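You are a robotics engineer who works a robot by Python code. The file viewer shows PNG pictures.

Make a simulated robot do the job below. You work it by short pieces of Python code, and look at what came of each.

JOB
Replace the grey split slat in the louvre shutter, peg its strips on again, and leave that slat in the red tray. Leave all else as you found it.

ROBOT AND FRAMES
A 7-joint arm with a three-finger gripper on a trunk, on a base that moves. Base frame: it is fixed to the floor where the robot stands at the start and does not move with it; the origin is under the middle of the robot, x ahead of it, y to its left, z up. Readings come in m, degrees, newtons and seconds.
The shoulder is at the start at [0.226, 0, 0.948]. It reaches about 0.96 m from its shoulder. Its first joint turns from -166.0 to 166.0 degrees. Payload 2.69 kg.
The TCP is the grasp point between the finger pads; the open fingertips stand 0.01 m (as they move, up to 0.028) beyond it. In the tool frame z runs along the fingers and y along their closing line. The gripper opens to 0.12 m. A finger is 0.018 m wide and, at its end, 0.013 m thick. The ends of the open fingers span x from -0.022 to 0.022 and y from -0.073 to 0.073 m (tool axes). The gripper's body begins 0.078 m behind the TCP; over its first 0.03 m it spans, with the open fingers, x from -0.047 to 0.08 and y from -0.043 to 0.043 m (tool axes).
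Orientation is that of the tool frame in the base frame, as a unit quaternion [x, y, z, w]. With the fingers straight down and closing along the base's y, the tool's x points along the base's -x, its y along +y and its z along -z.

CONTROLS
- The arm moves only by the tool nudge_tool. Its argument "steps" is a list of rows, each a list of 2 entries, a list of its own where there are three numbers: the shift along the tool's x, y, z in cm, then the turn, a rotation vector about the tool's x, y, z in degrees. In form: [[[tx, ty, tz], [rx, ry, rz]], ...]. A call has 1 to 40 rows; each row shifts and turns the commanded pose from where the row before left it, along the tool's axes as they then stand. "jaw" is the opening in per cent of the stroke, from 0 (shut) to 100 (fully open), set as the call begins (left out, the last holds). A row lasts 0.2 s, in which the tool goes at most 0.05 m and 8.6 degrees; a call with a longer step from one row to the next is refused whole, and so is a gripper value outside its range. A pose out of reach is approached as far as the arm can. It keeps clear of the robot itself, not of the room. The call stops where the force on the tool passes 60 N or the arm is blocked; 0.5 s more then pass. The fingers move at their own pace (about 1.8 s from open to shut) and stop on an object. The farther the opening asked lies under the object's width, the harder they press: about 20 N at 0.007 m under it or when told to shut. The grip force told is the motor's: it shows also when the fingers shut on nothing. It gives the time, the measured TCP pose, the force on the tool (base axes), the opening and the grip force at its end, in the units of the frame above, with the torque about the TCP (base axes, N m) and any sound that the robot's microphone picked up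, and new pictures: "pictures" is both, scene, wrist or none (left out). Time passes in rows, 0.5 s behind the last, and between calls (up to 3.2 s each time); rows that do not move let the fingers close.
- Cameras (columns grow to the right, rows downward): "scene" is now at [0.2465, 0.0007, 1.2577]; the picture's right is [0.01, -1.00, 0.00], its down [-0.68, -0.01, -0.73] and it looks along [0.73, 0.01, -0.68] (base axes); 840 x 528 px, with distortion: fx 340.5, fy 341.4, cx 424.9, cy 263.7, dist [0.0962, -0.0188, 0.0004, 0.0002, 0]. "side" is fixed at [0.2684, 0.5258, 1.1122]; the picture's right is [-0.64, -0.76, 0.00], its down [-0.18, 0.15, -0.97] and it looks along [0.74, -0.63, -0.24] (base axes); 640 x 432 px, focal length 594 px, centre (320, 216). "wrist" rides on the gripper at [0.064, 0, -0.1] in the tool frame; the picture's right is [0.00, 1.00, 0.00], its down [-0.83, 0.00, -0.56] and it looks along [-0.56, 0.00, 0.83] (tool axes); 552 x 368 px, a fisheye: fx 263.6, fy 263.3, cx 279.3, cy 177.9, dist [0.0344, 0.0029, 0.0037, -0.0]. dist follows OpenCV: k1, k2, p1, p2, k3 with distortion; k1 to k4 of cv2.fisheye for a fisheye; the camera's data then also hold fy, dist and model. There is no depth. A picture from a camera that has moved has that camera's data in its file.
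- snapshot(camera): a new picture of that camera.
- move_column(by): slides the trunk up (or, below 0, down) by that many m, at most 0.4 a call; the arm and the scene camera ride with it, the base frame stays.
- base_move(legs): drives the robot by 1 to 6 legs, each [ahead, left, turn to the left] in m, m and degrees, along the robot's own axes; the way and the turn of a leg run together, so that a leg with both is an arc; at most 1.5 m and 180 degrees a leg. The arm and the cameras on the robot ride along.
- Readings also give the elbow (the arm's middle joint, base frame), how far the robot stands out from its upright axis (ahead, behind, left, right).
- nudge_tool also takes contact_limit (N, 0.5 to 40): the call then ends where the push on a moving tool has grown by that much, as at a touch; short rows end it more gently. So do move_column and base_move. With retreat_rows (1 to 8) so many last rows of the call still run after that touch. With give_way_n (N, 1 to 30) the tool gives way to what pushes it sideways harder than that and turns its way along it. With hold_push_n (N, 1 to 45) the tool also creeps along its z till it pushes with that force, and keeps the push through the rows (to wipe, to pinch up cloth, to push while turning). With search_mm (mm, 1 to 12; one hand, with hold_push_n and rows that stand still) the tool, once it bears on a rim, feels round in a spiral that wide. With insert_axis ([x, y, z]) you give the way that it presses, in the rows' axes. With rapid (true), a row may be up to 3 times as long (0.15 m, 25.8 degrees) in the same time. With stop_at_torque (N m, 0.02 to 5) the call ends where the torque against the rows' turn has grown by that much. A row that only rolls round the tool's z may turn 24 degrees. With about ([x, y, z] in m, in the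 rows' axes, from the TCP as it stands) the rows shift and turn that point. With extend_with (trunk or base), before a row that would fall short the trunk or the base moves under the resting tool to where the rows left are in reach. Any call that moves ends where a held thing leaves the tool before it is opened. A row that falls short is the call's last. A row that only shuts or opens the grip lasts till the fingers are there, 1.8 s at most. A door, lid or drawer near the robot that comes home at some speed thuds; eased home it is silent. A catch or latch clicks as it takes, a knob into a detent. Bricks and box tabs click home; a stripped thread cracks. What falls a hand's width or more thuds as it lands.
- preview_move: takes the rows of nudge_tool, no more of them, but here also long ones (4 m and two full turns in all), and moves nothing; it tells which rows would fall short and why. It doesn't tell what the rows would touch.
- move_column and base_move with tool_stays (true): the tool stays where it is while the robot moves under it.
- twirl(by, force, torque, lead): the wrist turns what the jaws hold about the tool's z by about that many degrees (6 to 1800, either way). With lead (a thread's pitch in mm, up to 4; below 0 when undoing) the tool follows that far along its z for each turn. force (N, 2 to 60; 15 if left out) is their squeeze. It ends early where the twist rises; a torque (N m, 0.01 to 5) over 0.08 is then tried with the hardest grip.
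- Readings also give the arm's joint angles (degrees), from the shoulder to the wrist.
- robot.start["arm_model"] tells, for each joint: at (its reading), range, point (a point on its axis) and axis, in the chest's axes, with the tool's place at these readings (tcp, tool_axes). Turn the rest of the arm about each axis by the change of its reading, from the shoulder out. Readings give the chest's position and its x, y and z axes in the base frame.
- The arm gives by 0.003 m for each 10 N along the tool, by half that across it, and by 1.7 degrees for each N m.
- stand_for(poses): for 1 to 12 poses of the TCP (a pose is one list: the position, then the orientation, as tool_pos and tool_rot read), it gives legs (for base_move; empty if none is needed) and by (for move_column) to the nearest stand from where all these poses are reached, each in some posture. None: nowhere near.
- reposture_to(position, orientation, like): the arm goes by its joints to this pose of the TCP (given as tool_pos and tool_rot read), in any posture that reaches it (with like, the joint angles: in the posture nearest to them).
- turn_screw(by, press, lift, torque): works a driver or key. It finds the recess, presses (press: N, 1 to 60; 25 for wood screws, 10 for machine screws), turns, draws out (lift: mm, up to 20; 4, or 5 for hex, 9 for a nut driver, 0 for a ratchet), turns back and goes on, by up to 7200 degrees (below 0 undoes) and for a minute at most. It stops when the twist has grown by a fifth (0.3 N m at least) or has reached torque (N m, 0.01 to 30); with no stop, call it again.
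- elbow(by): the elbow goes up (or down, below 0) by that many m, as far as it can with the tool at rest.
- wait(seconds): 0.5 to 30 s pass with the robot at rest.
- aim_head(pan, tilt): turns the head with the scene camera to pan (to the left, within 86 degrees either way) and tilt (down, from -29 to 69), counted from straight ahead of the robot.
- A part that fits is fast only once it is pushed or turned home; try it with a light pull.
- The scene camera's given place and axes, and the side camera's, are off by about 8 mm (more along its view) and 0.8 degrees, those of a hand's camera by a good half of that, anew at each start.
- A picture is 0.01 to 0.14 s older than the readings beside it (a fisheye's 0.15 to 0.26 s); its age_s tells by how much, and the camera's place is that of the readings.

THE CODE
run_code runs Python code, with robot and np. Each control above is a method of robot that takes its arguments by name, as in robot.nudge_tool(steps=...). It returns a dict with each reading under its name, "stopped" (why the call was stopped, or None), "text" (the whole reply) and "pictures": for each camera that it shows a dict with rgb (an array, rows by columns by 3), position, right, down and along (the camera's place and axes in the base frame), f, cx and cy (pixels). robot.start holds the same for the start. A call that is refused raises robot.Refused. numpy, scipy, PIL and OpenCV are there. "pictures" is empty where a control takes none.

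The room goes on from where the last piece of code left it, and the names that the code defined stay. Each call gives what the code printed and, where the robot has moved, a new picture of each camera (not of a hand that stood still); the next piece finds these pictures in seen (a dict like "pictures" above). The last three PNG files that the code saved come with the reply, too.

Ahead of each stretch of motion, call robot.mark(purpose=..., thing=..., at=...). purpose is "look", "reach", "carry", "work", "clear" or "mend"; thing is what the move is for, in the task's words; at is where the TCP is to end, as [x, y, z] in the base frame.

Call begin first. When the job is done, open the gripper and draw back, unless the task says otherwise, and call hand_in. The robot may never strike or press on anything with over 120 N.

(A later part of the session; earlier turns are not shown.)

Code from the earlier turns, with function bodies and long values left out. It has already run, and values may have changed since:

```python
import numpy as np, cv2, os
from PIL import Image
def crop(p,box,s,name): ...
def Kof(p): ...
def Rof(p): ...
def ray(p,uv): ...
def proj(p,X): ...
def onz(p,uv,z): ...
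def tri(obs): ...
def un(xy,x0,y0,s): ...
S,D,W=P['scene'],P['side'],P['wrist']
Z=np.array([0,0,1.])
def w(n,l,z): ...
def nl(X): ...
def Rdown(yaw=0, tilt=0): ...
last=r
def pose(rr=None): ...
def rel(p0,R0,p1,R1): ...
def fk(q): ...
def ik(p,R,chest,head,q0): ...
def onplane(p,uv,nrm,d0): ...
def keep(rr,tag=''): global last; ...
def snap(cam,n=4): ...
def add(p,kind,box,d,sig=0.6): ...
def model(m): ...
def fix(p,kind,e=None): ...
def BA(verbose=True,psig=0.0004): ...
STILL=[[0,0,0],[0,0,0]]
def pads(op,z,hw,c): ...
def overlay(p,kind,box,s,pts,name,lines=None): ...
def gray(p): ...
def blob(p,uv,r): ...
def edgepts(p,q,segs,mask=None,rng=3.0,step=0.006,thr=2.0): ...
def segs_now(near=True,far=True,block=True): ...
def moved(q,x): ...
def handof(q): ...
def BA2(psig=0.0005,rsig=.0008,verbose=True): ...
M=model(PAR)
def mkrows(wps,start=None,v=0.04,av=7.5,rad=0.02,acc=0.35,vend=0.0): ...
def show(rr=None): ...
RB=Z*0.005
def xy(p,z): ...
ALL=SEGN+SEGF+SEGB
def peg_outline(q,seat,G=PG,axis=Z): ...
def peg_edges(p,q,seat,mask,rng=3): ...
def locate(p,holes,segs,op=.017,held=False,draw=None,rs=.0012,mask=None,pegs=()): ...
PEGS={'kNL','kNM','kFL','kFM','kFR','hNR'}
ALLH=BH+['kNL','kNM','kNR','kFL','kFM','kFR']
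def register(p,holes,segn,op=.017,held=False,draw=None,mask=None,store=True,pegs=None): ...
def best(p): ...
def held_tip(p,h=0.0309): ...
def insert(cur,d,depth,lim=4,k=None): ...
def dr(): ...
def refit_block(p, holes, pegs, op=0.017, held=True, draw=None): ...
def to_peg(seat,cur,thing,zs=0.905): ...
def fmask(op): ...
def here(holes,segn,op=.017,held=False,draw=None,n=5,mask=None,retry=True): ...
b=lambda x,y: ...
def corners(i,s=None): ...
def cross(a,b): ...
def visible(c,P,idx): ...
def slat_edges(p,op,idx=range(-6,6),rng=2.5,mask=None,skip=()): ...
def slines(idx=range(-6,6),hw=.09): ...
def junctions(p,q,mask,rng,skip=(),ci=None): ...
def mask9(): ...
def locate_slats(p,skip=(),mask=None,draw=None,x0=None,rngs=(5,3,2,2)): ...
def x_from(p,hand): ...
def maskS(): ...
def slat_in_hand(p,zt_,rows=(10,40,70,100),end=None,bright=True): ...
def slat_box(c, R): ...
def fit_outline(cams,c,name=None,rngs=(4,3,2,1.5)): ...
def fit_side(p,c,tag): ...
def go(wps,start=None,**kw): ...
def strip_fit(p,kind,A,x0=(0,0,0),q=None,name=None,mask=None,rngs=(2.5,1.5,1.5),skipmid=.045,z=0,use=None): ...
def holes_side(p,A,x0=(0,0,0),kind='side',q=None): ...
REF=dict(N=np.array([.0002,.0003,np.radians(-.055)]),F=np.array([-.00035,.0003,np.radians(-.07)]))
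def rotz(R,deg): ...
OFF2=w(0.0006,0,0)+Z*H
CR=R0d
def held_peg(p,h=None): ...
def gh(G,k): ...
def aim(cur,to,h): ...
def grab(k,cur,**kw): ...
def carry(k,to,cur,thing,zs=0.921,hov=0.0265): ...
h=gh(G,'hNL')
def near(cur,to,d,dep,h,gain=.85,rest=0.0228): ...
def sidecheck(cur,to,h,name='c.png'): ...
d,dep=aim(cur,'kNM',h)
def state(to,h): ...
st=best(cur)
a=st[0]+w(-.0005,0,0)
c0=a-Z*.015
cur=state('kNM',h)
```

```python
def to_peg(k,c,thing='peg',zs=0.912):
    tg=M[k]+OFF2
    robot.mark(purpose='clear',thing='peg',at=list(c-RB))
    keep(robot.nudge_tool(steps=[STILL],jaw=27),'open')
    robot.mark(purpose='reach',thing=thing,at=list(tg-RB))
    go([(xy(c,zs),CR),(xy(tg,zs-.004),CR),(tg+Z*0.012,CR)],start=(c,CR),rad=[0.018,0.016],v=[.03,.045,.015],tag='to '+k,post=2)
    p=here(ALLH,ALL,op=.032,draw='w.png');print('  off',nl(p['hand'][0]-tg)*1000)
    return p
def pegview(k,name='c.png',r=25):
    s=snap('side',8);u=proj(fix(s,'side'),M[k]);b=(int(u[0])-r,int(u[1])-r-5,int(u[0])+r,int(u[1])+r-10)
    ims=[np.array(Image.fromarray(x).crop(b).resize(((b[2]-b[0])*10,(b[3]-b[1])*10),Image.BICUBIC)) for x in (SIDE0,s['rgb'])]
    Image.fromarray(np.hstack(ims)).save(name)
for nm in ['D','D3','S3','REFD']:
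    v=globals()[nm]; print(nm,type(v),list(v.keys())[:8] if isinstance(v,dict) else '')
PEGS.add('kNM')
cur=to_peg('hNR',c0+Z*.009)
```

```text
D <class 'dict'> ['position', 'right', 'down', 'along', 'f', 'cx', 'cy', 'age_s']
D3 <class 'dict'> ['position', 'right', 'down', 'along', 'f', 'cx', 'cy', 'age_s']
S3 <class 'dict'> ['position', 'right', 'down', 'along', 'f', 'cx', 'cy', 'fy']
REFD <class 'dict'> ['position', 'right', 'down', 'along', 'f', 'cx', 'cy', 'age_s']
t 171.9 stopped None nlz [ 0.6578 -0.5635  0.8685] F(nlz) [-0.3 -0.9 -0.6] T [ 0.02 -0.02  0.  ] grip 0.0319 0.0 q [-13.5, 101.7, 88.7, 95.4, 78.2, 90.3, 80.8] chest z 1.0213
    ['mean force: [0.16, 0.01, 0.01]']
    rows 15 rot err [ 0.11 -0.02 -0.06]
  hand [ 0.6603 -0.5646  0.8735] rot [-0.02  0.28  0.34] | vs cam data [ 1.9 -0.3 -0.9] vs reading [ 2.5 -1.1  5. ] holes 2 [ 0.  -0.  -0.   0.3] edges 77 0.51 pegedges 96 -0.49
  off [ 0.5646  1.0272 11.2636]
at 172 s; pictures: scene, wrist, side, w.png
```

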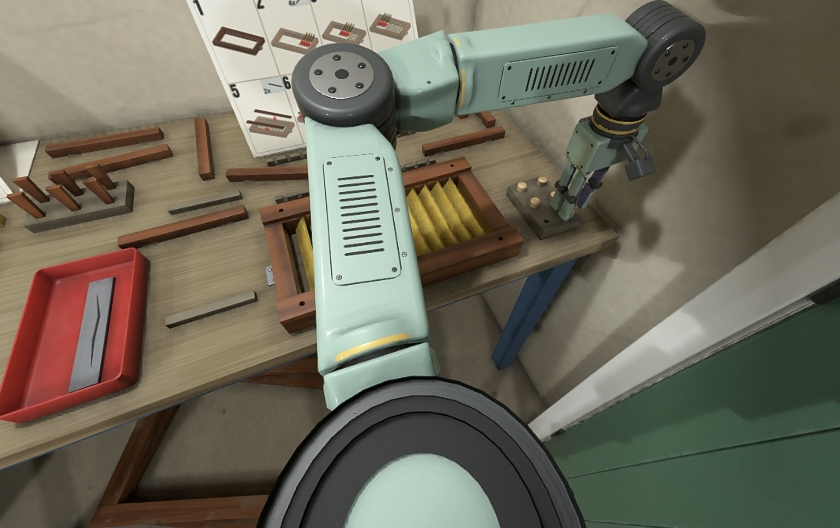

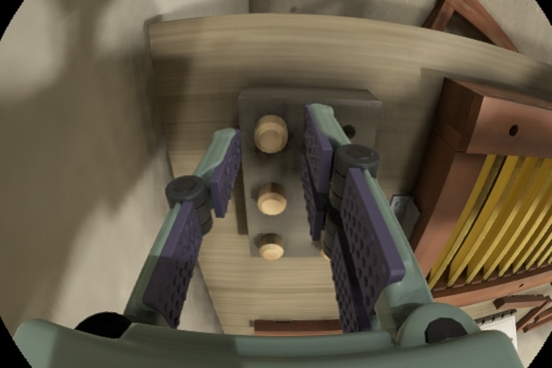

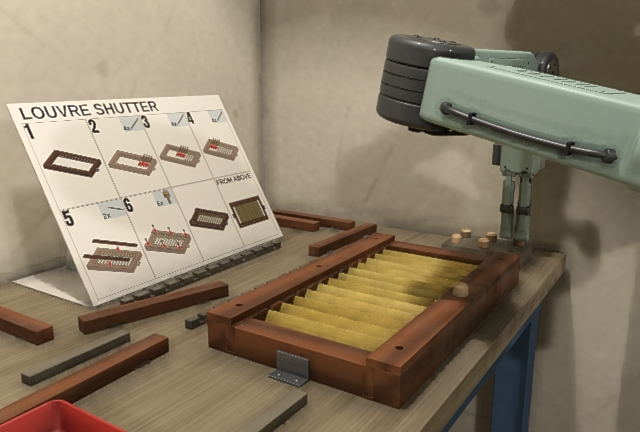

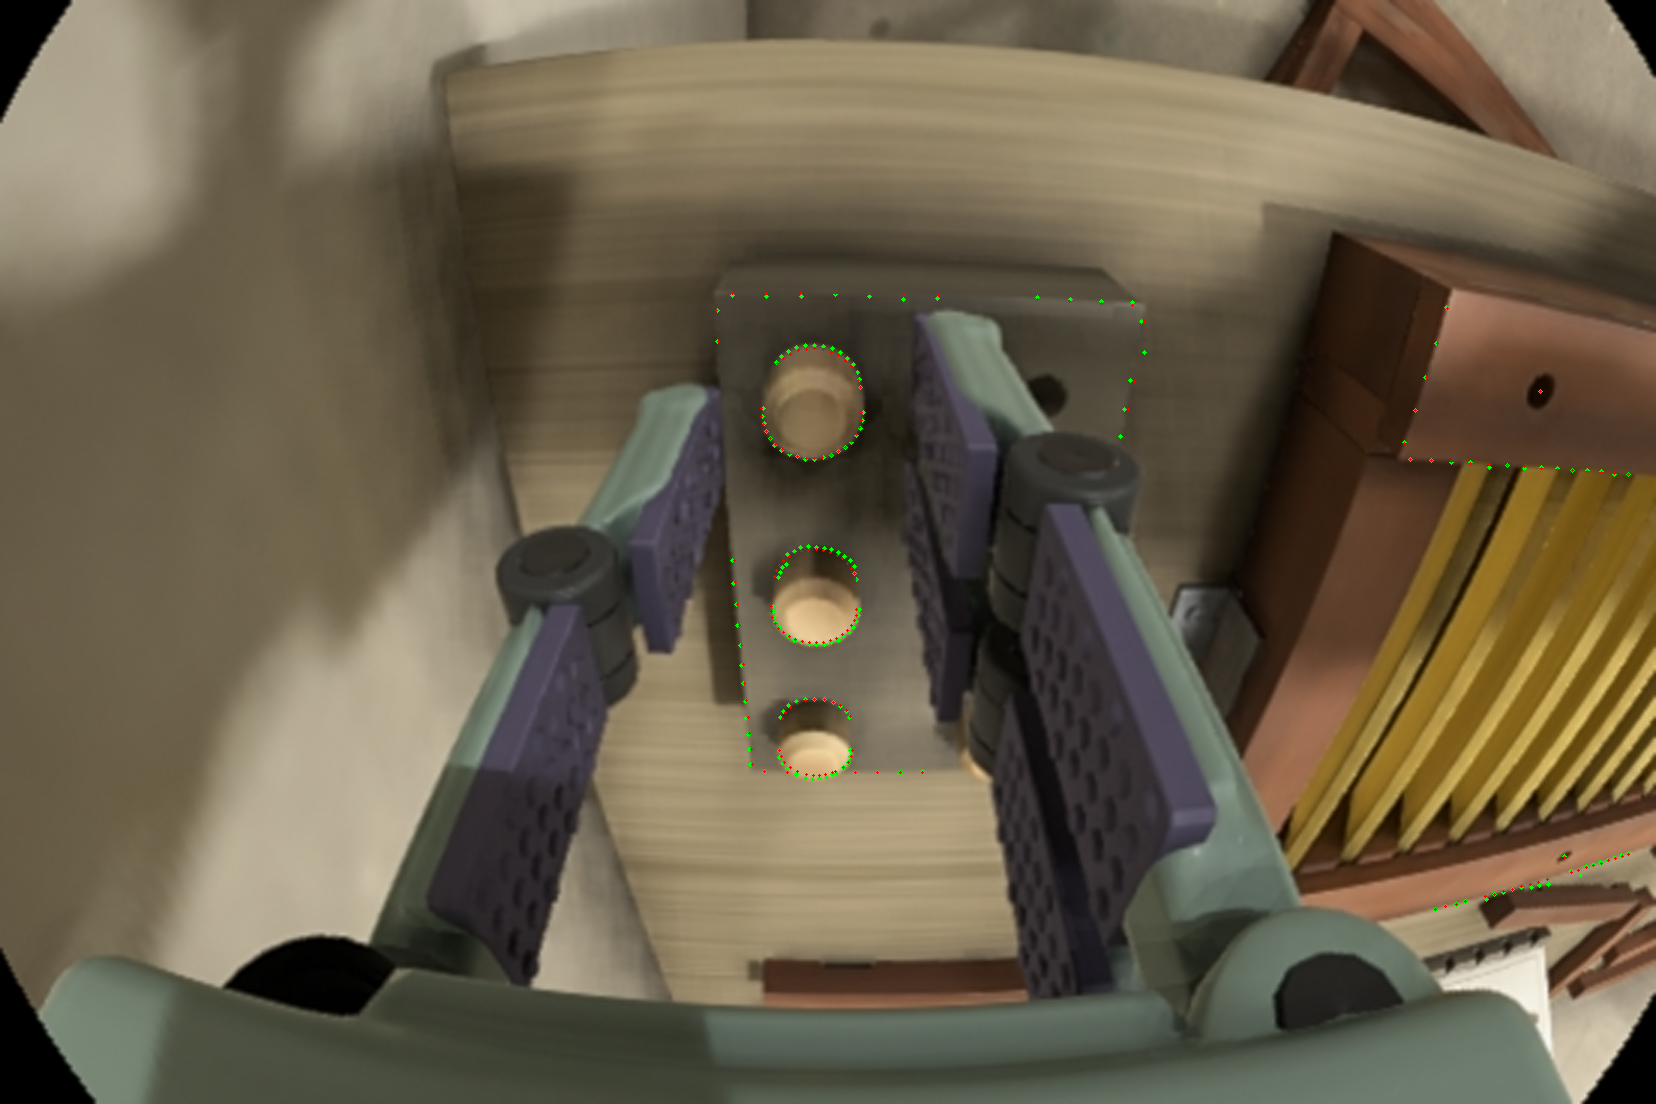

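```python
SIDE0=robot.start['pictures']['side']['rgb']
Image.fromarray(np.hstack([SIDE0,D['rgb']])).save('a.png')
pegview('kNM')
```

```text
at 172 s; pictures: a.png, c.png
```

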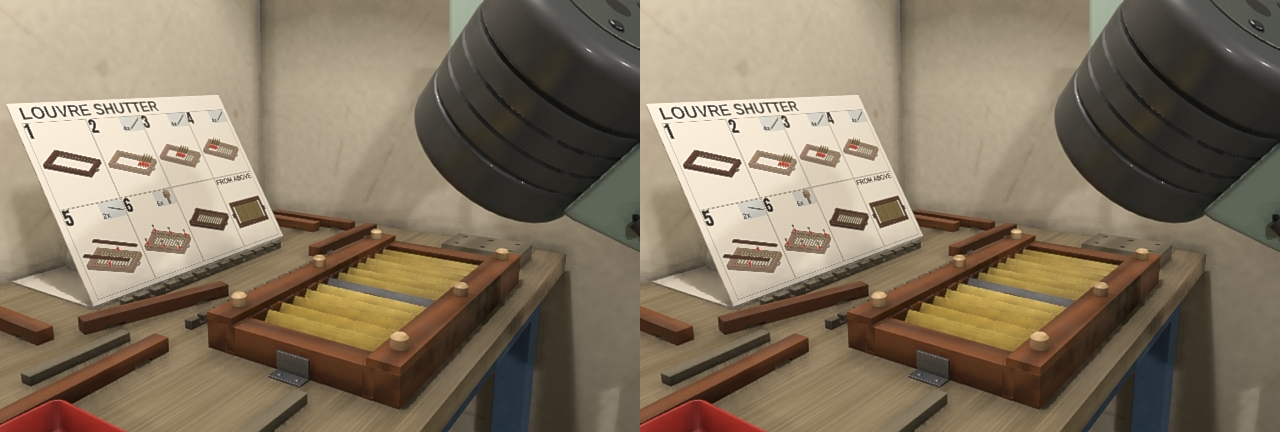

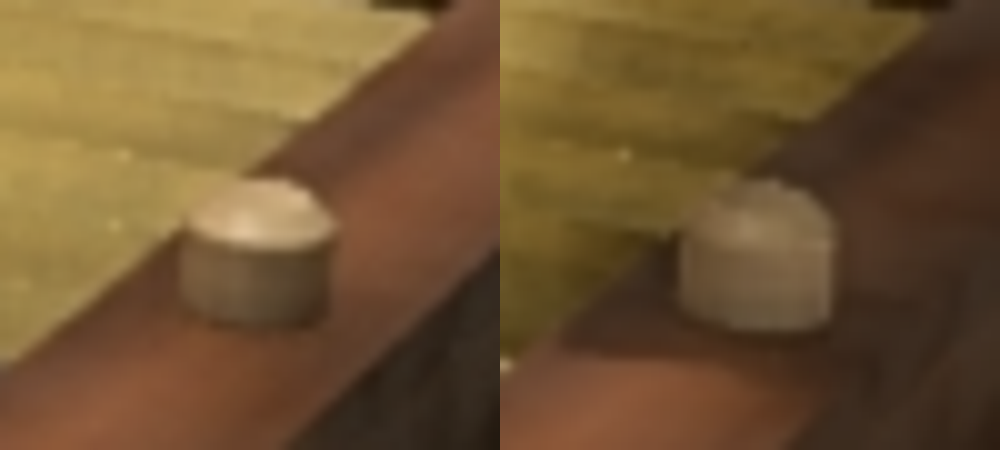

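```python
G=grab('hNR',cur); h=gh(G,'hNR'); print(h)
assert .016<last['grip_width']<.019
cur=carry('hNR','kNL',G,'peg'); d,dep=aim(cur,'kNL',h); sidecheck(cur,'kNL',h)
```

```text
t 173.1 stopped None nlz [ 0.6574 -0.5655  0.8566] F(nlz) [-0.2  0.1 -0.3] T [-0.01  0.01 -0.02] grip 0.0319 0.1 q [-13.2, 100.9, 89.7, 95.7, 79.1, 89.3, 80.4] chest z 1.0213
    rows 4 rot err [ 0.11 -0.02 -0.06]
t 173.9 stopped None nlz [ 0.6572 -0.5655  0.8565] F(nlz) [-0.5 -0.3 -0.7] T [-0.02 -0.02 -0.02] grip 0.0171 20.2 q [-13.2, 100.9, 89.7, 95.7, 79.1, 89.3, 80.4] chest z 1.0213
    ['mean force: [0.08, 0.0, -0.14]']
  hand [ 0.6583 -0.5658  0.8616] rot [-0.11  0.22  0.29] | vs cam data [ 0.  -0.6  0. ] vs reading [ 1.2 -0.3  5.1] holes 3 [-0.1  1.1 -0.  -0.1  0.3  0.2] edges 52 0.35 pegedges 50 -0.31
  hand-seat [-0.8044 -0.1758 32.3149] peg in hand [0.9191 0.8373]
0.03258894176786268
t 177.8 stopped None nlz [ 0.6394 -0.0727  0.9052] F(nlz) [ 0.6 -0.2 -0.2] T [ 0.   -0.02  0.  ] grip 0.0167 20.1 q [-99.9, 99.7, 71.7, 135.5, 70.2, 95.7, 124.7] chest z 1.0213
    ['mean force: [-0.41, 0.18, -0.14]']
    rows 19 rot err [ 0.11 -0.02 -0.06]
  hand [ 0.642  -0.0737  0.9092] rot [-0.04  0.22  0.07] | vs cam data [ 0.4  0.6 -2. ] vs reading [ 2.6 -1.   4. ] holes 3 [ 0.2  0.2 -0.3  0.1 -0.4 -0. ] edges 97 0.29 pegedges 26 -0.6
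  head [ 0.4925 -0.0227] tip [0.5968 0.3388] correction [-0.5202  0.239 ] height 29.259006198383695
at 178 s; pictures: scene, wrist, side, w.png, c.png
```

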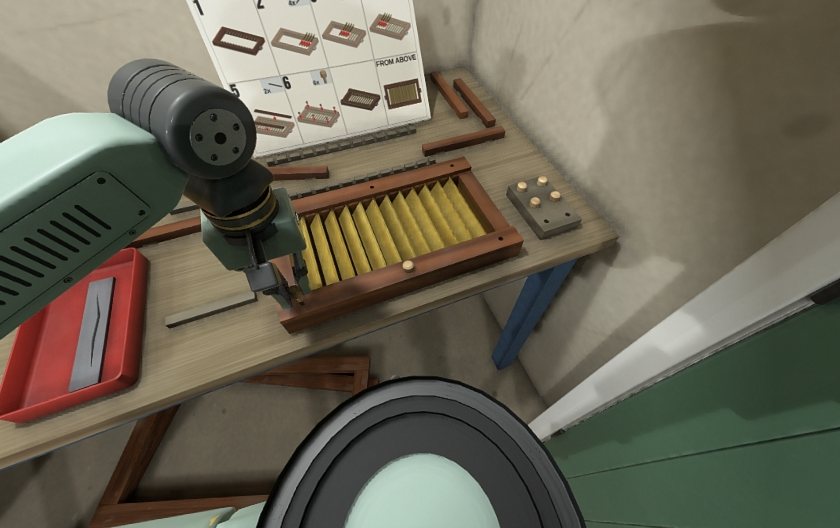

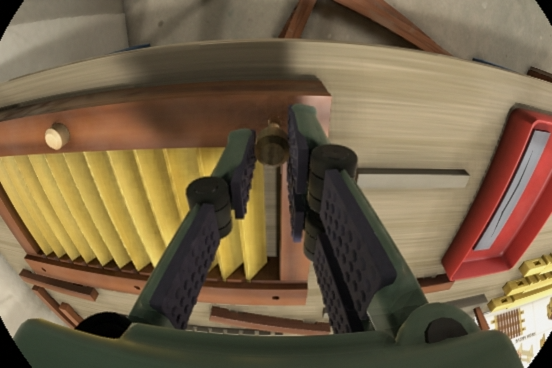

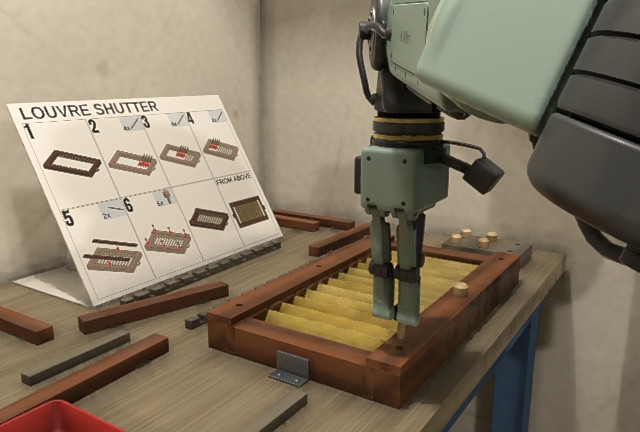

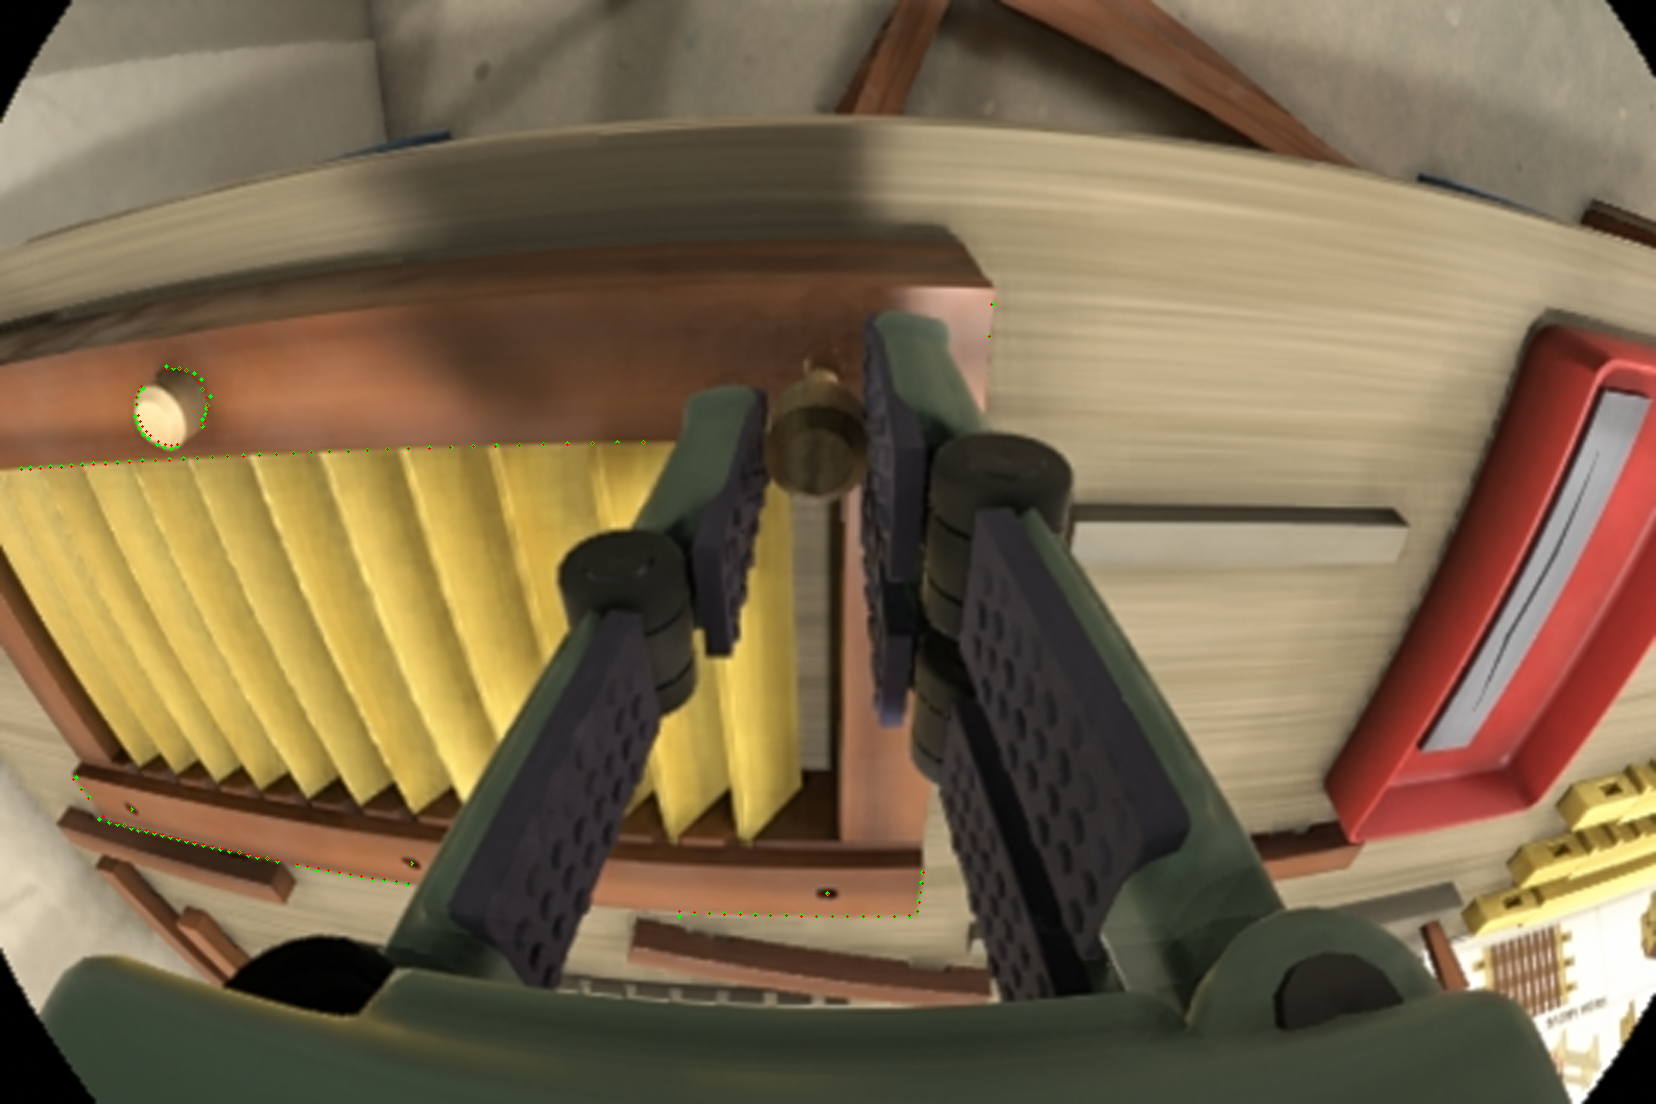

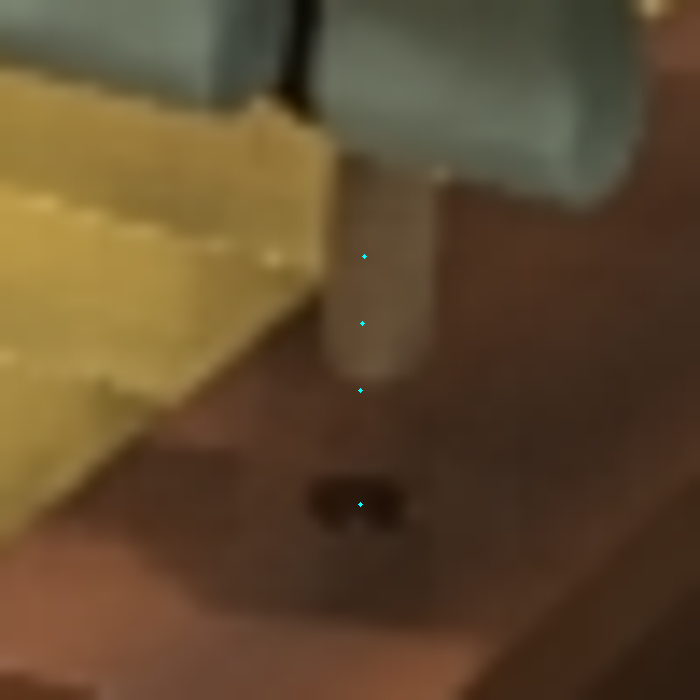

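```python
h=0.0311
d,dep=aim(cur,'kNL',h)
def push_in(cur,to,d,dep,h):
    st=best(cur); a=st[0]+d
    robot.mark(purpose='work',thing='peg',at=list(a-Z*dep-RB))
    go([(a-Z*max(.002,dep-.0245),CR),(a-Z*(dep-.003),CR)],start=st,rad=.001,v=.005,tag='insert',contact_limit=6)
    return state(to,h)
cur=push_in(cur,'kNL',w(.0008,.00025,0),dep,h); sidecheck(cur,'kNL',h)
```

```text
head [-0.2519  0.0883] tip [0.0004 0.3881] correction [0.1206 0.1711] height 30.747947966246375
t 180.1 stopped stopped in row 9: the force on the tool changed by as much as was asked; the commanded pose now lies on the row's line, as far along as the tool got nlz [ 0.642  -0.072   0.8799] F(nlz) [ 0.4  0.2 -1.3] T [ 0.03 -0.03 -0.03] grip 0.0167 19.8 q [-99.9, 98.0, 75.4, 136.7, 73.9, 94.1, 124.4] chest z 1.0212
    ["stopped in row 9: the force on the tool changed by as much as was asked; the commanded pose now lies on the row's line, as far along as the tool got"]
    rows 9 rot err [ 0.11 -0.02 -0.06]
  hand [ 0.6428 -0.0732  0.8851] rot [-0.06  0.19  0.06] | vs cam data [ 0.3  0.8 -0.8] vs reading [ 0.8 -1.2  5.2] holes 2 [-0.1  0.2 -0.2  0. ] edges 88 0.15 pegedges 37 -0.94
  hand-seat [0.8312 0.0442 6.6245] peg in hand [-0.3884  0.3505]
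at 180 s; pictures: scene, wrist, side, c.png
```

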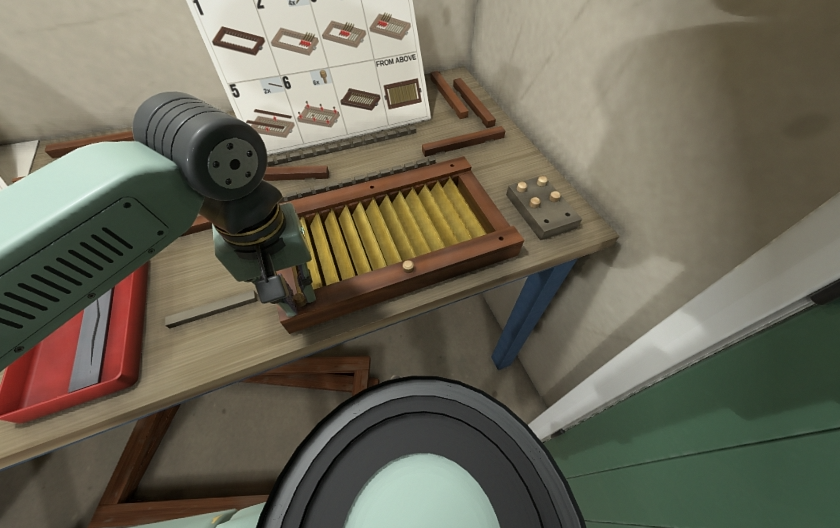

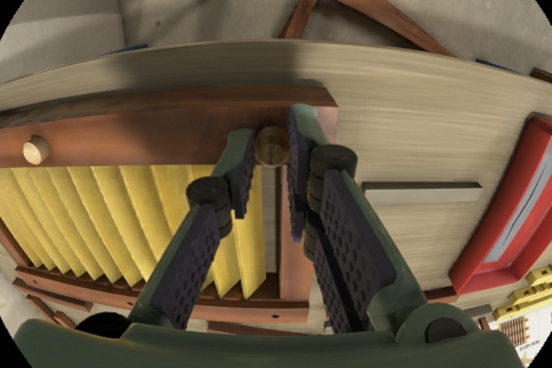

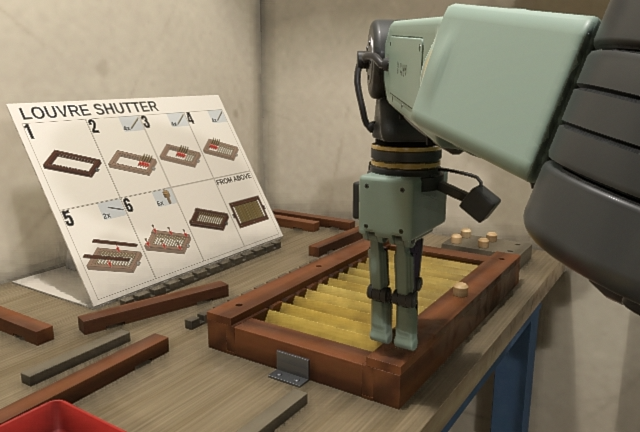

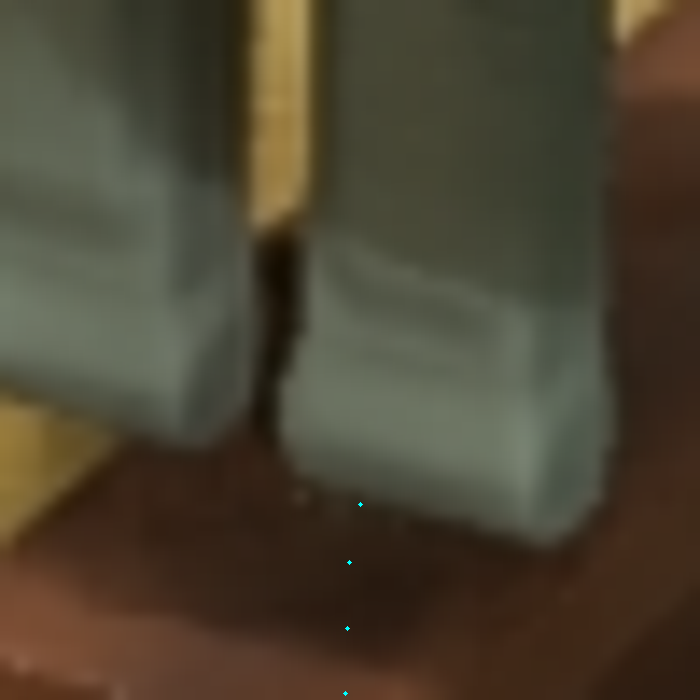

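```python
def home(cur,to,h,dxy=None):
    st=best(cur); a=st[0]+(np.zeros(3) if dxy is None else dxy); zc=M[to][2]+0.0228
    go([(a-Z*.003,CR),(xy(a,zc),CR)],start=st,rad=.001,v=.003,tag='press',contact_limit=30,post=1)
    snapd='snap' in last['text']; stp=last['stopped']
    p=state(to,h); c=xy(a,zc)
    if snapd and not stp:
        c1=xy(a,zc+.0085)
        go([(c1,CR)],start=(c,CR),v=.005,tag='pull check',post=2); c=c1
        p=state(to,h)
    return p,c
cur,c=home(cur,'kNL',h,w(-.0003,0,0))
```

```text
t 182.0 stopped None nlz [ 0.6411 -0.0729  0.8733] F(nlz) [ 2.1  1.7 15.2] T [ 0.01 -0.03 -0.02] grip 0.0171 19.7 q [-100.0, 97.5, 76.5, 137.3, 75.4, 93.5, 124.2] chest z 1.0225
    ['heard: snap']
    rows 9 rot err [ 0.29 -0.39  0.05]
  hand [ 0.6428 -0.0731  0.8782] rot [ 0.02 -0.18  0.12] | vs cam data [-0.7  0.5 -0.3] vs reading [ 1.7 -0.1  4.9] holes 2 [-0.1  0.5 -0.4  0.1] edges 75 0.17 pegedges 37 -0.87
  hand-seat [ 0.7584  0.1541 -0.2031] peg in hand [-0.2438 -0.1596]
t 183.5 stopped None nlz [ 0.6412 -0.0729  0.8732] F(nlz) [ 3.3  1.1 -6.3] T [ 0.04 -0.14 -0.03] grip 0.0166 19.7 q [-100.1, 97.5, 76.4, 137.3, 75.2, 93.6, 124.2] chest z 1.0226
    ['mean force: [2.71, 2.28, -6.48]']
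    rows 7 rot err [ 0.19 -0.26  0.05]
  hand [ 0.6429 -0.0734  0.8772] rot [ 0.04 -0.12  0.15] | vs cam data [-0.2  0.5 -0.7] vs reading [ 1.6 -0.5  4. ] holes 2 [ 0.   0.5 -0.7 -0. ] edges 68 0.24 pegedges 38 -0.71
  hand-seat [ 0.8536 -0.1534 -1.2666] peg in hand [ 0.136 -0.14 ]
at 184 s; pictures: scene, wrist, side
```

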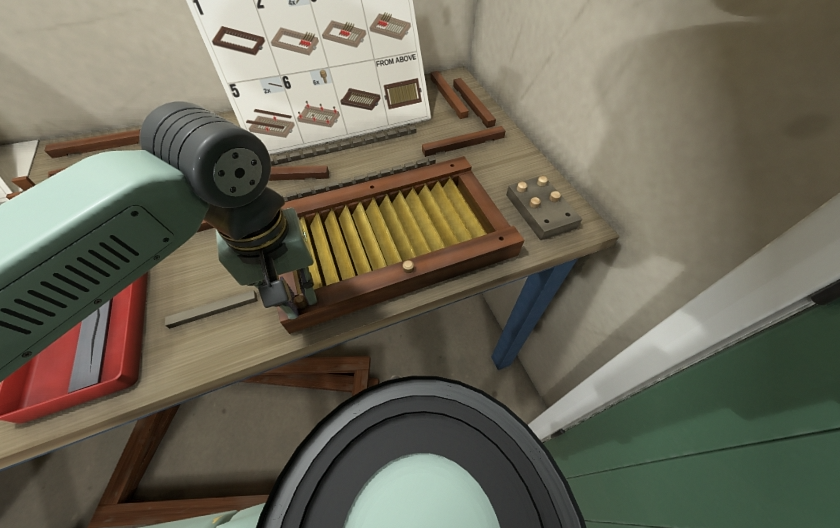

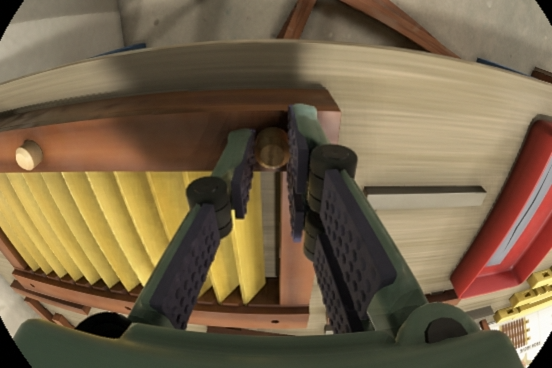

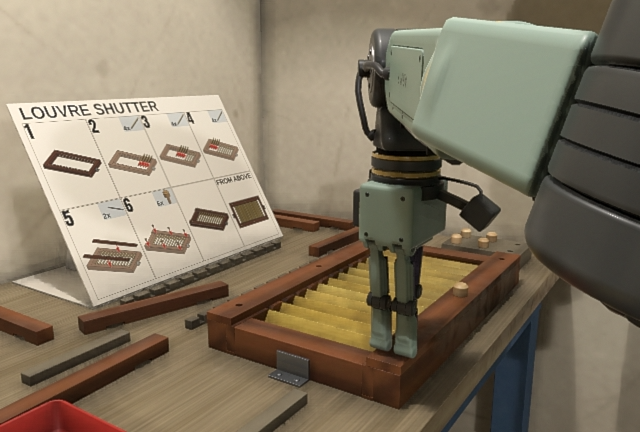

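```python
PEGS.add('kNL')
cur=to_peg('hML',c)
assert np.linalg.norm(nl(cur['hand'][0]-M['hML'])[:2])<.004
pegview('kNL','a.png')
G=grab('hML',cur); h=gh(G,'hML')-.001; print(h)
assert .016<last['grip_width']<.019
G['peg']=held_peg(G,h)-[.0005,0]
cur=carry('hML','kNR',G,'peg',hov=.024); d,dep=aim(cur,'kNR',h); cur['peg']=held_peg(cur,h); sidecheck(cur,'kNR',h)
```

```text
t 188.4 stopped None nlz [ 0.7025 -0.5198  0.8696] F(nlz) [-0.1  0.9 -1. ] T [0. 0. 0.] grip 0.032 0.1 q [-20.5, 104.7, 91.3, 96.2, 75.7, 87.5, 87.6] chest z 1.0229
    ['mean force: [0.03, 0.41, 0.0]']
    rows 18 rot err [ 0.19 -0.26  0.05]
  hand [ 0.7047 -0.5202  0.8744] rot [0.02 0.04 0.33] | vs cam data [0.  0.8 1.1] vs reading [ 2.2 -0.4  4.8] holes 4 [-0.3  0.2 -0.4 -0.   0.1 -0.2 -0.1  0.4] edges 94 0.3 pegedges 94 -0.13
  off [-0.0593  0.3122 12.1674]
t 189.7 stopped None nlz [ 0.7022 -0.5203  0.8589] F(nlz) [-0.2 -0.4 -0.3] T [ 0.   -0.02  0.01] grip 0.032 0.0 q [-20.5, 103.9, 92.0, 96.5, 76.6, 86.7, 87.4] chest z 1.0229
    rows 5 rot err [ 0.19 -0.26  0.05]
t 190.4 stopped None nlz [ 0.7023 -0.5204  0.8588] F(nlz) [-1.   0.1 -0.9] T [ 0.01 -0.03  0.02] grip 0.0171 19.8 q [-20.5, 103.9, 92.0, 96.5, 76.6, 86.7, 87.5] chest z 1.0229
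    ['mean force: [-0.04, 0.15, -0.06]']
  hand [ 0.7048 -0.5207  0.8637] rot [-0.07  0.03  0.33] | vs cam data [ 0.6 -0.1 -0.6] vs reading [ 2.4 -0.4  4.9] holes 4 [-0.   0.1  0.  -0.   0.1 -0.1  0.   0.3] edges 83 0.29 pegedges 57 -0.38
  hand-seat [ 0.5591 -0.2075 34.4578] peg in hand [-1.2611  0.1341]
0.03287467015746633
t 192.8 stopped None nlz [ 0.6408 -0.4134  0.898 ] F(nlz) [0.3 1.1 0.3] T [-0.01  0.   -0.01] grip 0.0171 20.1 q [-38.4, 107.6, 82.5, 119.0, 70.8, 88.1, 81.4] chest z 1.0229
    ['mean force: [0.0, -0.15, -0.47]']
    rows 11 rot err [ 0.36  0.06 -0.06]
  hand [ 0.6441 -0.4151  0.9025] rot [0.08 0.42 0.3 ] | vs cam data [ 0.3 -1.2 -0.8] vs reading [ 3.2 -1.7  4.5] holes 5 [-0.1  0.  -0.3  0.1 -0.3  0.2  0.3  0.6 -0.2  0.2] edges 135 0.45 pegedges 90 -0.4
  head [-1.8016  0.2691] tip [-1.0928  0.3562] correction [-0.7532  1.6001] height 22.34092990907103
at 193 s; pictures: scene, wrist, side, a.png, w.png, c.png
```

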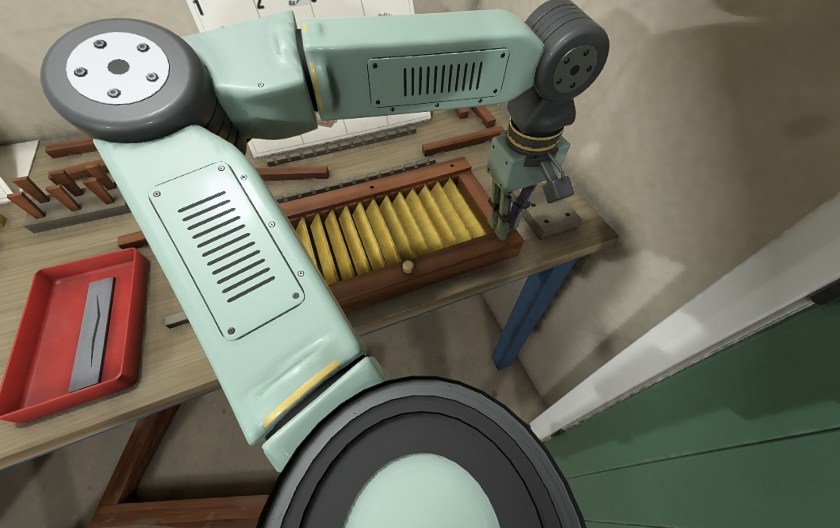

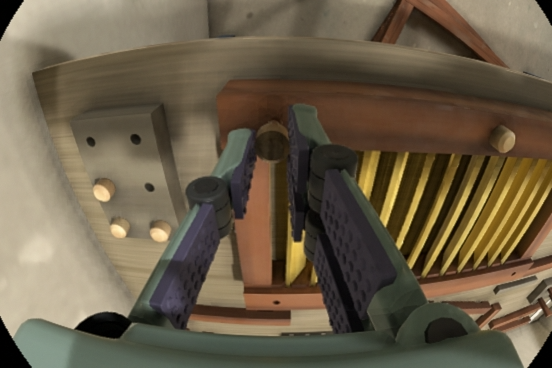

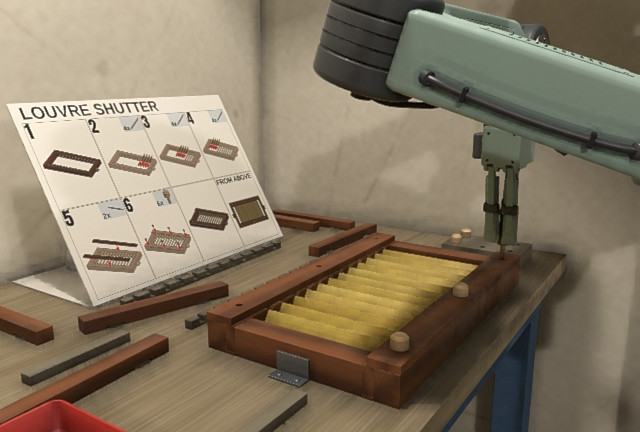

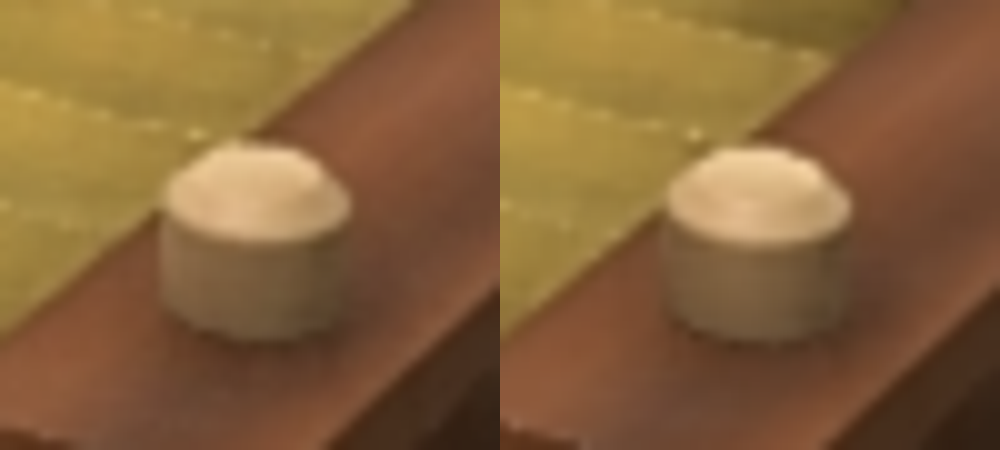

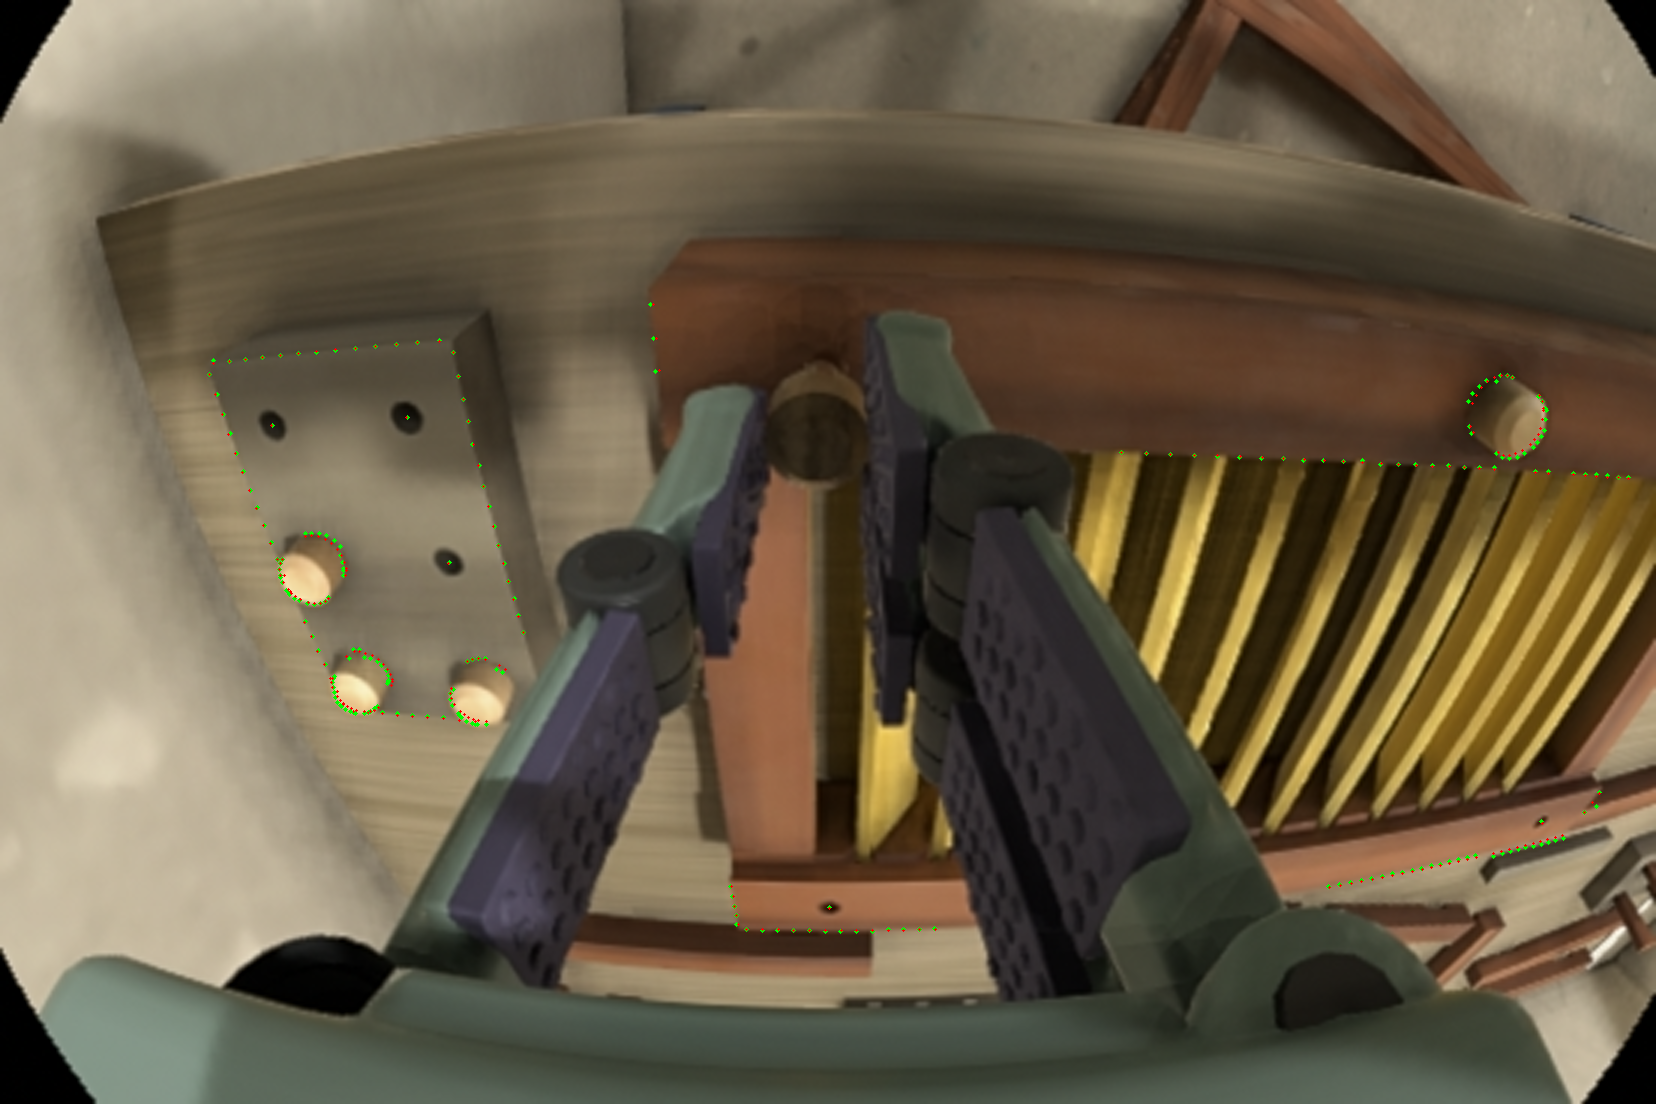

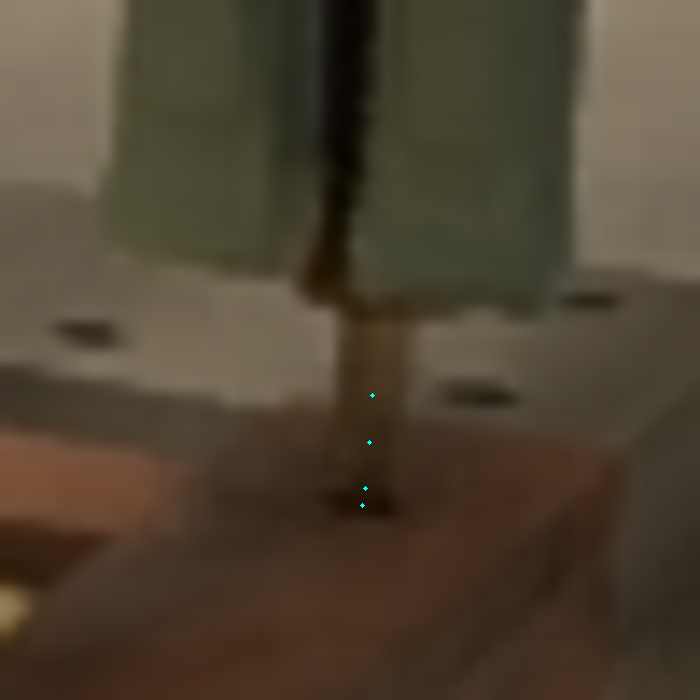

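```python
def push_in(cur,to,d,dep,h):
    st=best(cur); a=st[0]+d
    robot.mark(purpose='work',thing='peg',at=list(a-Z*dep-RB))
    go([(a-Z*max(.0003,dep-.0235),CR),(a-Z*(dep-.002),CR)],start=st,rad=.0005,v=.005,tag='insert',contact_limit=6)
    return state(to,h)
cur=push_in(cur,'kNR',w(-.0003,.0013,0),dep,h); sidecheck(cur,'kNR',h)
```

```text
t 194.8 stopped stopped in row 7: the force on the tool changed by as much as was asked; the commanded pose now lies on the row's line, as far along as the tool got nlz [ 0.6419 -0.413   0.8831] F(nlz) [-0.5 -0.3 -0.1] T [-0.04  0.02  0.02] grip 0.0171 19.9 q [-38.6, 106.5, 84.0, 119.8, 72.4, 86.9, 81.2] chest z 1.0228
    ["stopped in row 7: the force on the tool changed by as much as was asked; the commanded pose now lies on the row's line, as far along as the tool got"]
    rows 8 rot err [ 0.18  0.44 -0.18]
  hand [ 0.644  -0.4137  0.8873] rot [-0.06  0.57  0.24] | vs cam data [ 0.4  0.8 -0.3] vs reading [ 2.2 -0.7  4.2] holes 5 [-0.3  0.1 -0.5  0.  -0.1  0.3  0.2  0.5 -0.3  0.1] edges 121 0.38 pegedges 103 -0.53
  hand-seat [ 2.042  -0.5105  7.1324] peg in hand [-1.7327  0.3511]
at 195 s; pictures: scene, wrist, side, c.png
```

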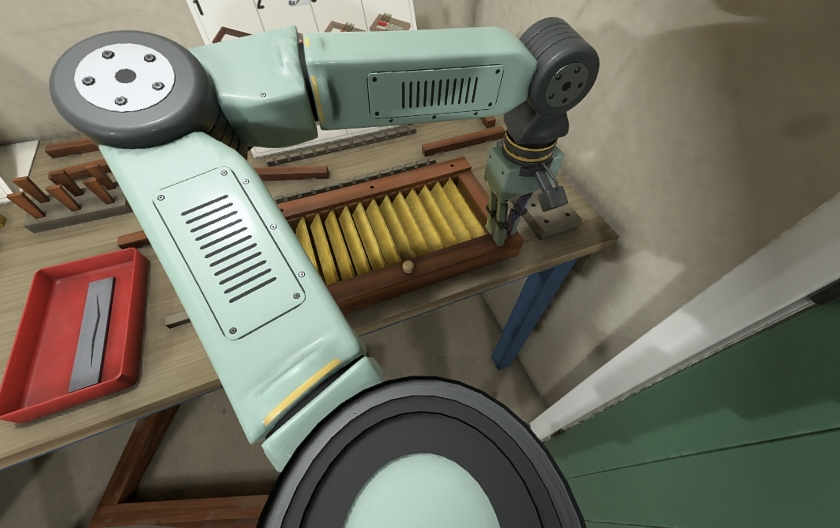

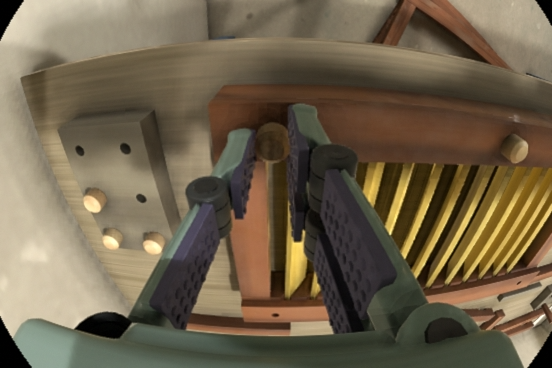

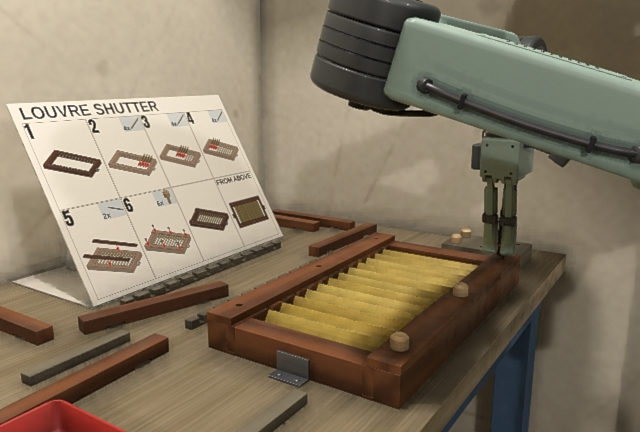

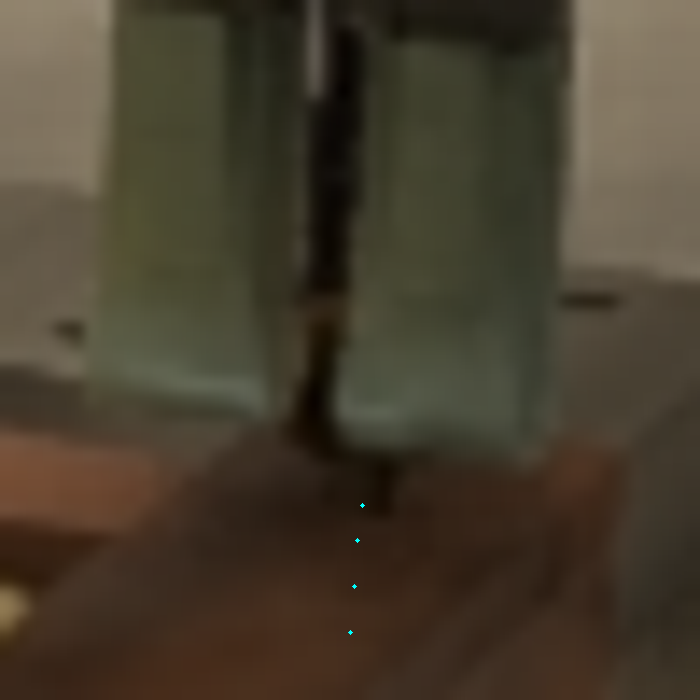

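```python
def home(cur,to,h,dxy=None):
    st=best(cur); a=st[0]+(np.zeros(3) if dxy is None else dxy); zc=st[0][2]-.015
    go([(a-Z*.003,CR),(xy(a,zc),CR)],start=st,rad=.001,v=.003,tag='press',contact_limit=30,post=1)
    snapd='snap' in last['text']; stp=last['stopped']; F=last['force'][2]
    p=state(to,h); c=xy(a,zc)
    if snapd and not stp:
        c1=xy(a,zc+(F+5.5)*.0004)
        go([(c1,CR)],start=(c,CR),v=.005,tag='pull check',post=2); c=c1
        p=state(to,h)
    return p,c
cur,c=home(cur,'kNR',h)
```

```text
t 196.7 stopped None nlz [ 0.6412 -0.4125  0.8771] F(nlz) [ 1.1 -0.9 15.7] T [-0.07 -0.02 -0.01] grip 0.0171 19.6 q [-38.5, 106.2, 85.0, 120.4, 73.6, 86.2, 80.7] chest z 1.0217
    ['heard: snap']
    rows 9 rot err [ 0.1  -0.13 -0.06]
  hand [ 0.6438 -0.4136  0.8804] rot [-0.27  0.15  0.35] | vs cam data [-0.4 -0.1  0.3] vs reading [ 2.6 -1.1  3.3] holes 5 [-0.3  0.  -0.7 -0.1 -0.   0.3  0.1  0.3 -0.1  0.3] edges 111 0.53 pegedges 105 -0.65
  hand-seat [ 1.78   -0.4276  0.2003] peg in hand [-1.142   0.0293]
t 198.2 stopped None nlz [ 0.6414 -0.4126  0.8771] F(nlz) [-1.6 -2.8 -2.5] T [-0.12 -0.02 -0.01] grip 0.0171 19.6 q [-38.5, 106.2, 84.8, 120.3, 73.3, 86.3, 80.9] chest z 1.0229
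    ['mean force: [-0.12, -2.62, -3.46]']
    rows 7 rot err [ 0.24  0.08 -0.06]
  hand [ 0.6439 -0.4136  0.8806] rot [0.01 0.26 0.29] | vs cam data [ 0.7  0.9 -1. ] vs reading [ 2.5 -1.   3.5] holes 5 [-0.2  0.  -0.4 -0.  -0.2  0.3  0.1  0.4 -0.2  0.3] edges 109 0.46 pegedges 104 -0.57
  hand-seat [ 1.8504 -0.4422  0.3588] peg in hand [-1.1122  0.013 ]
at 198 s; pictures: scene, wrist, side
```

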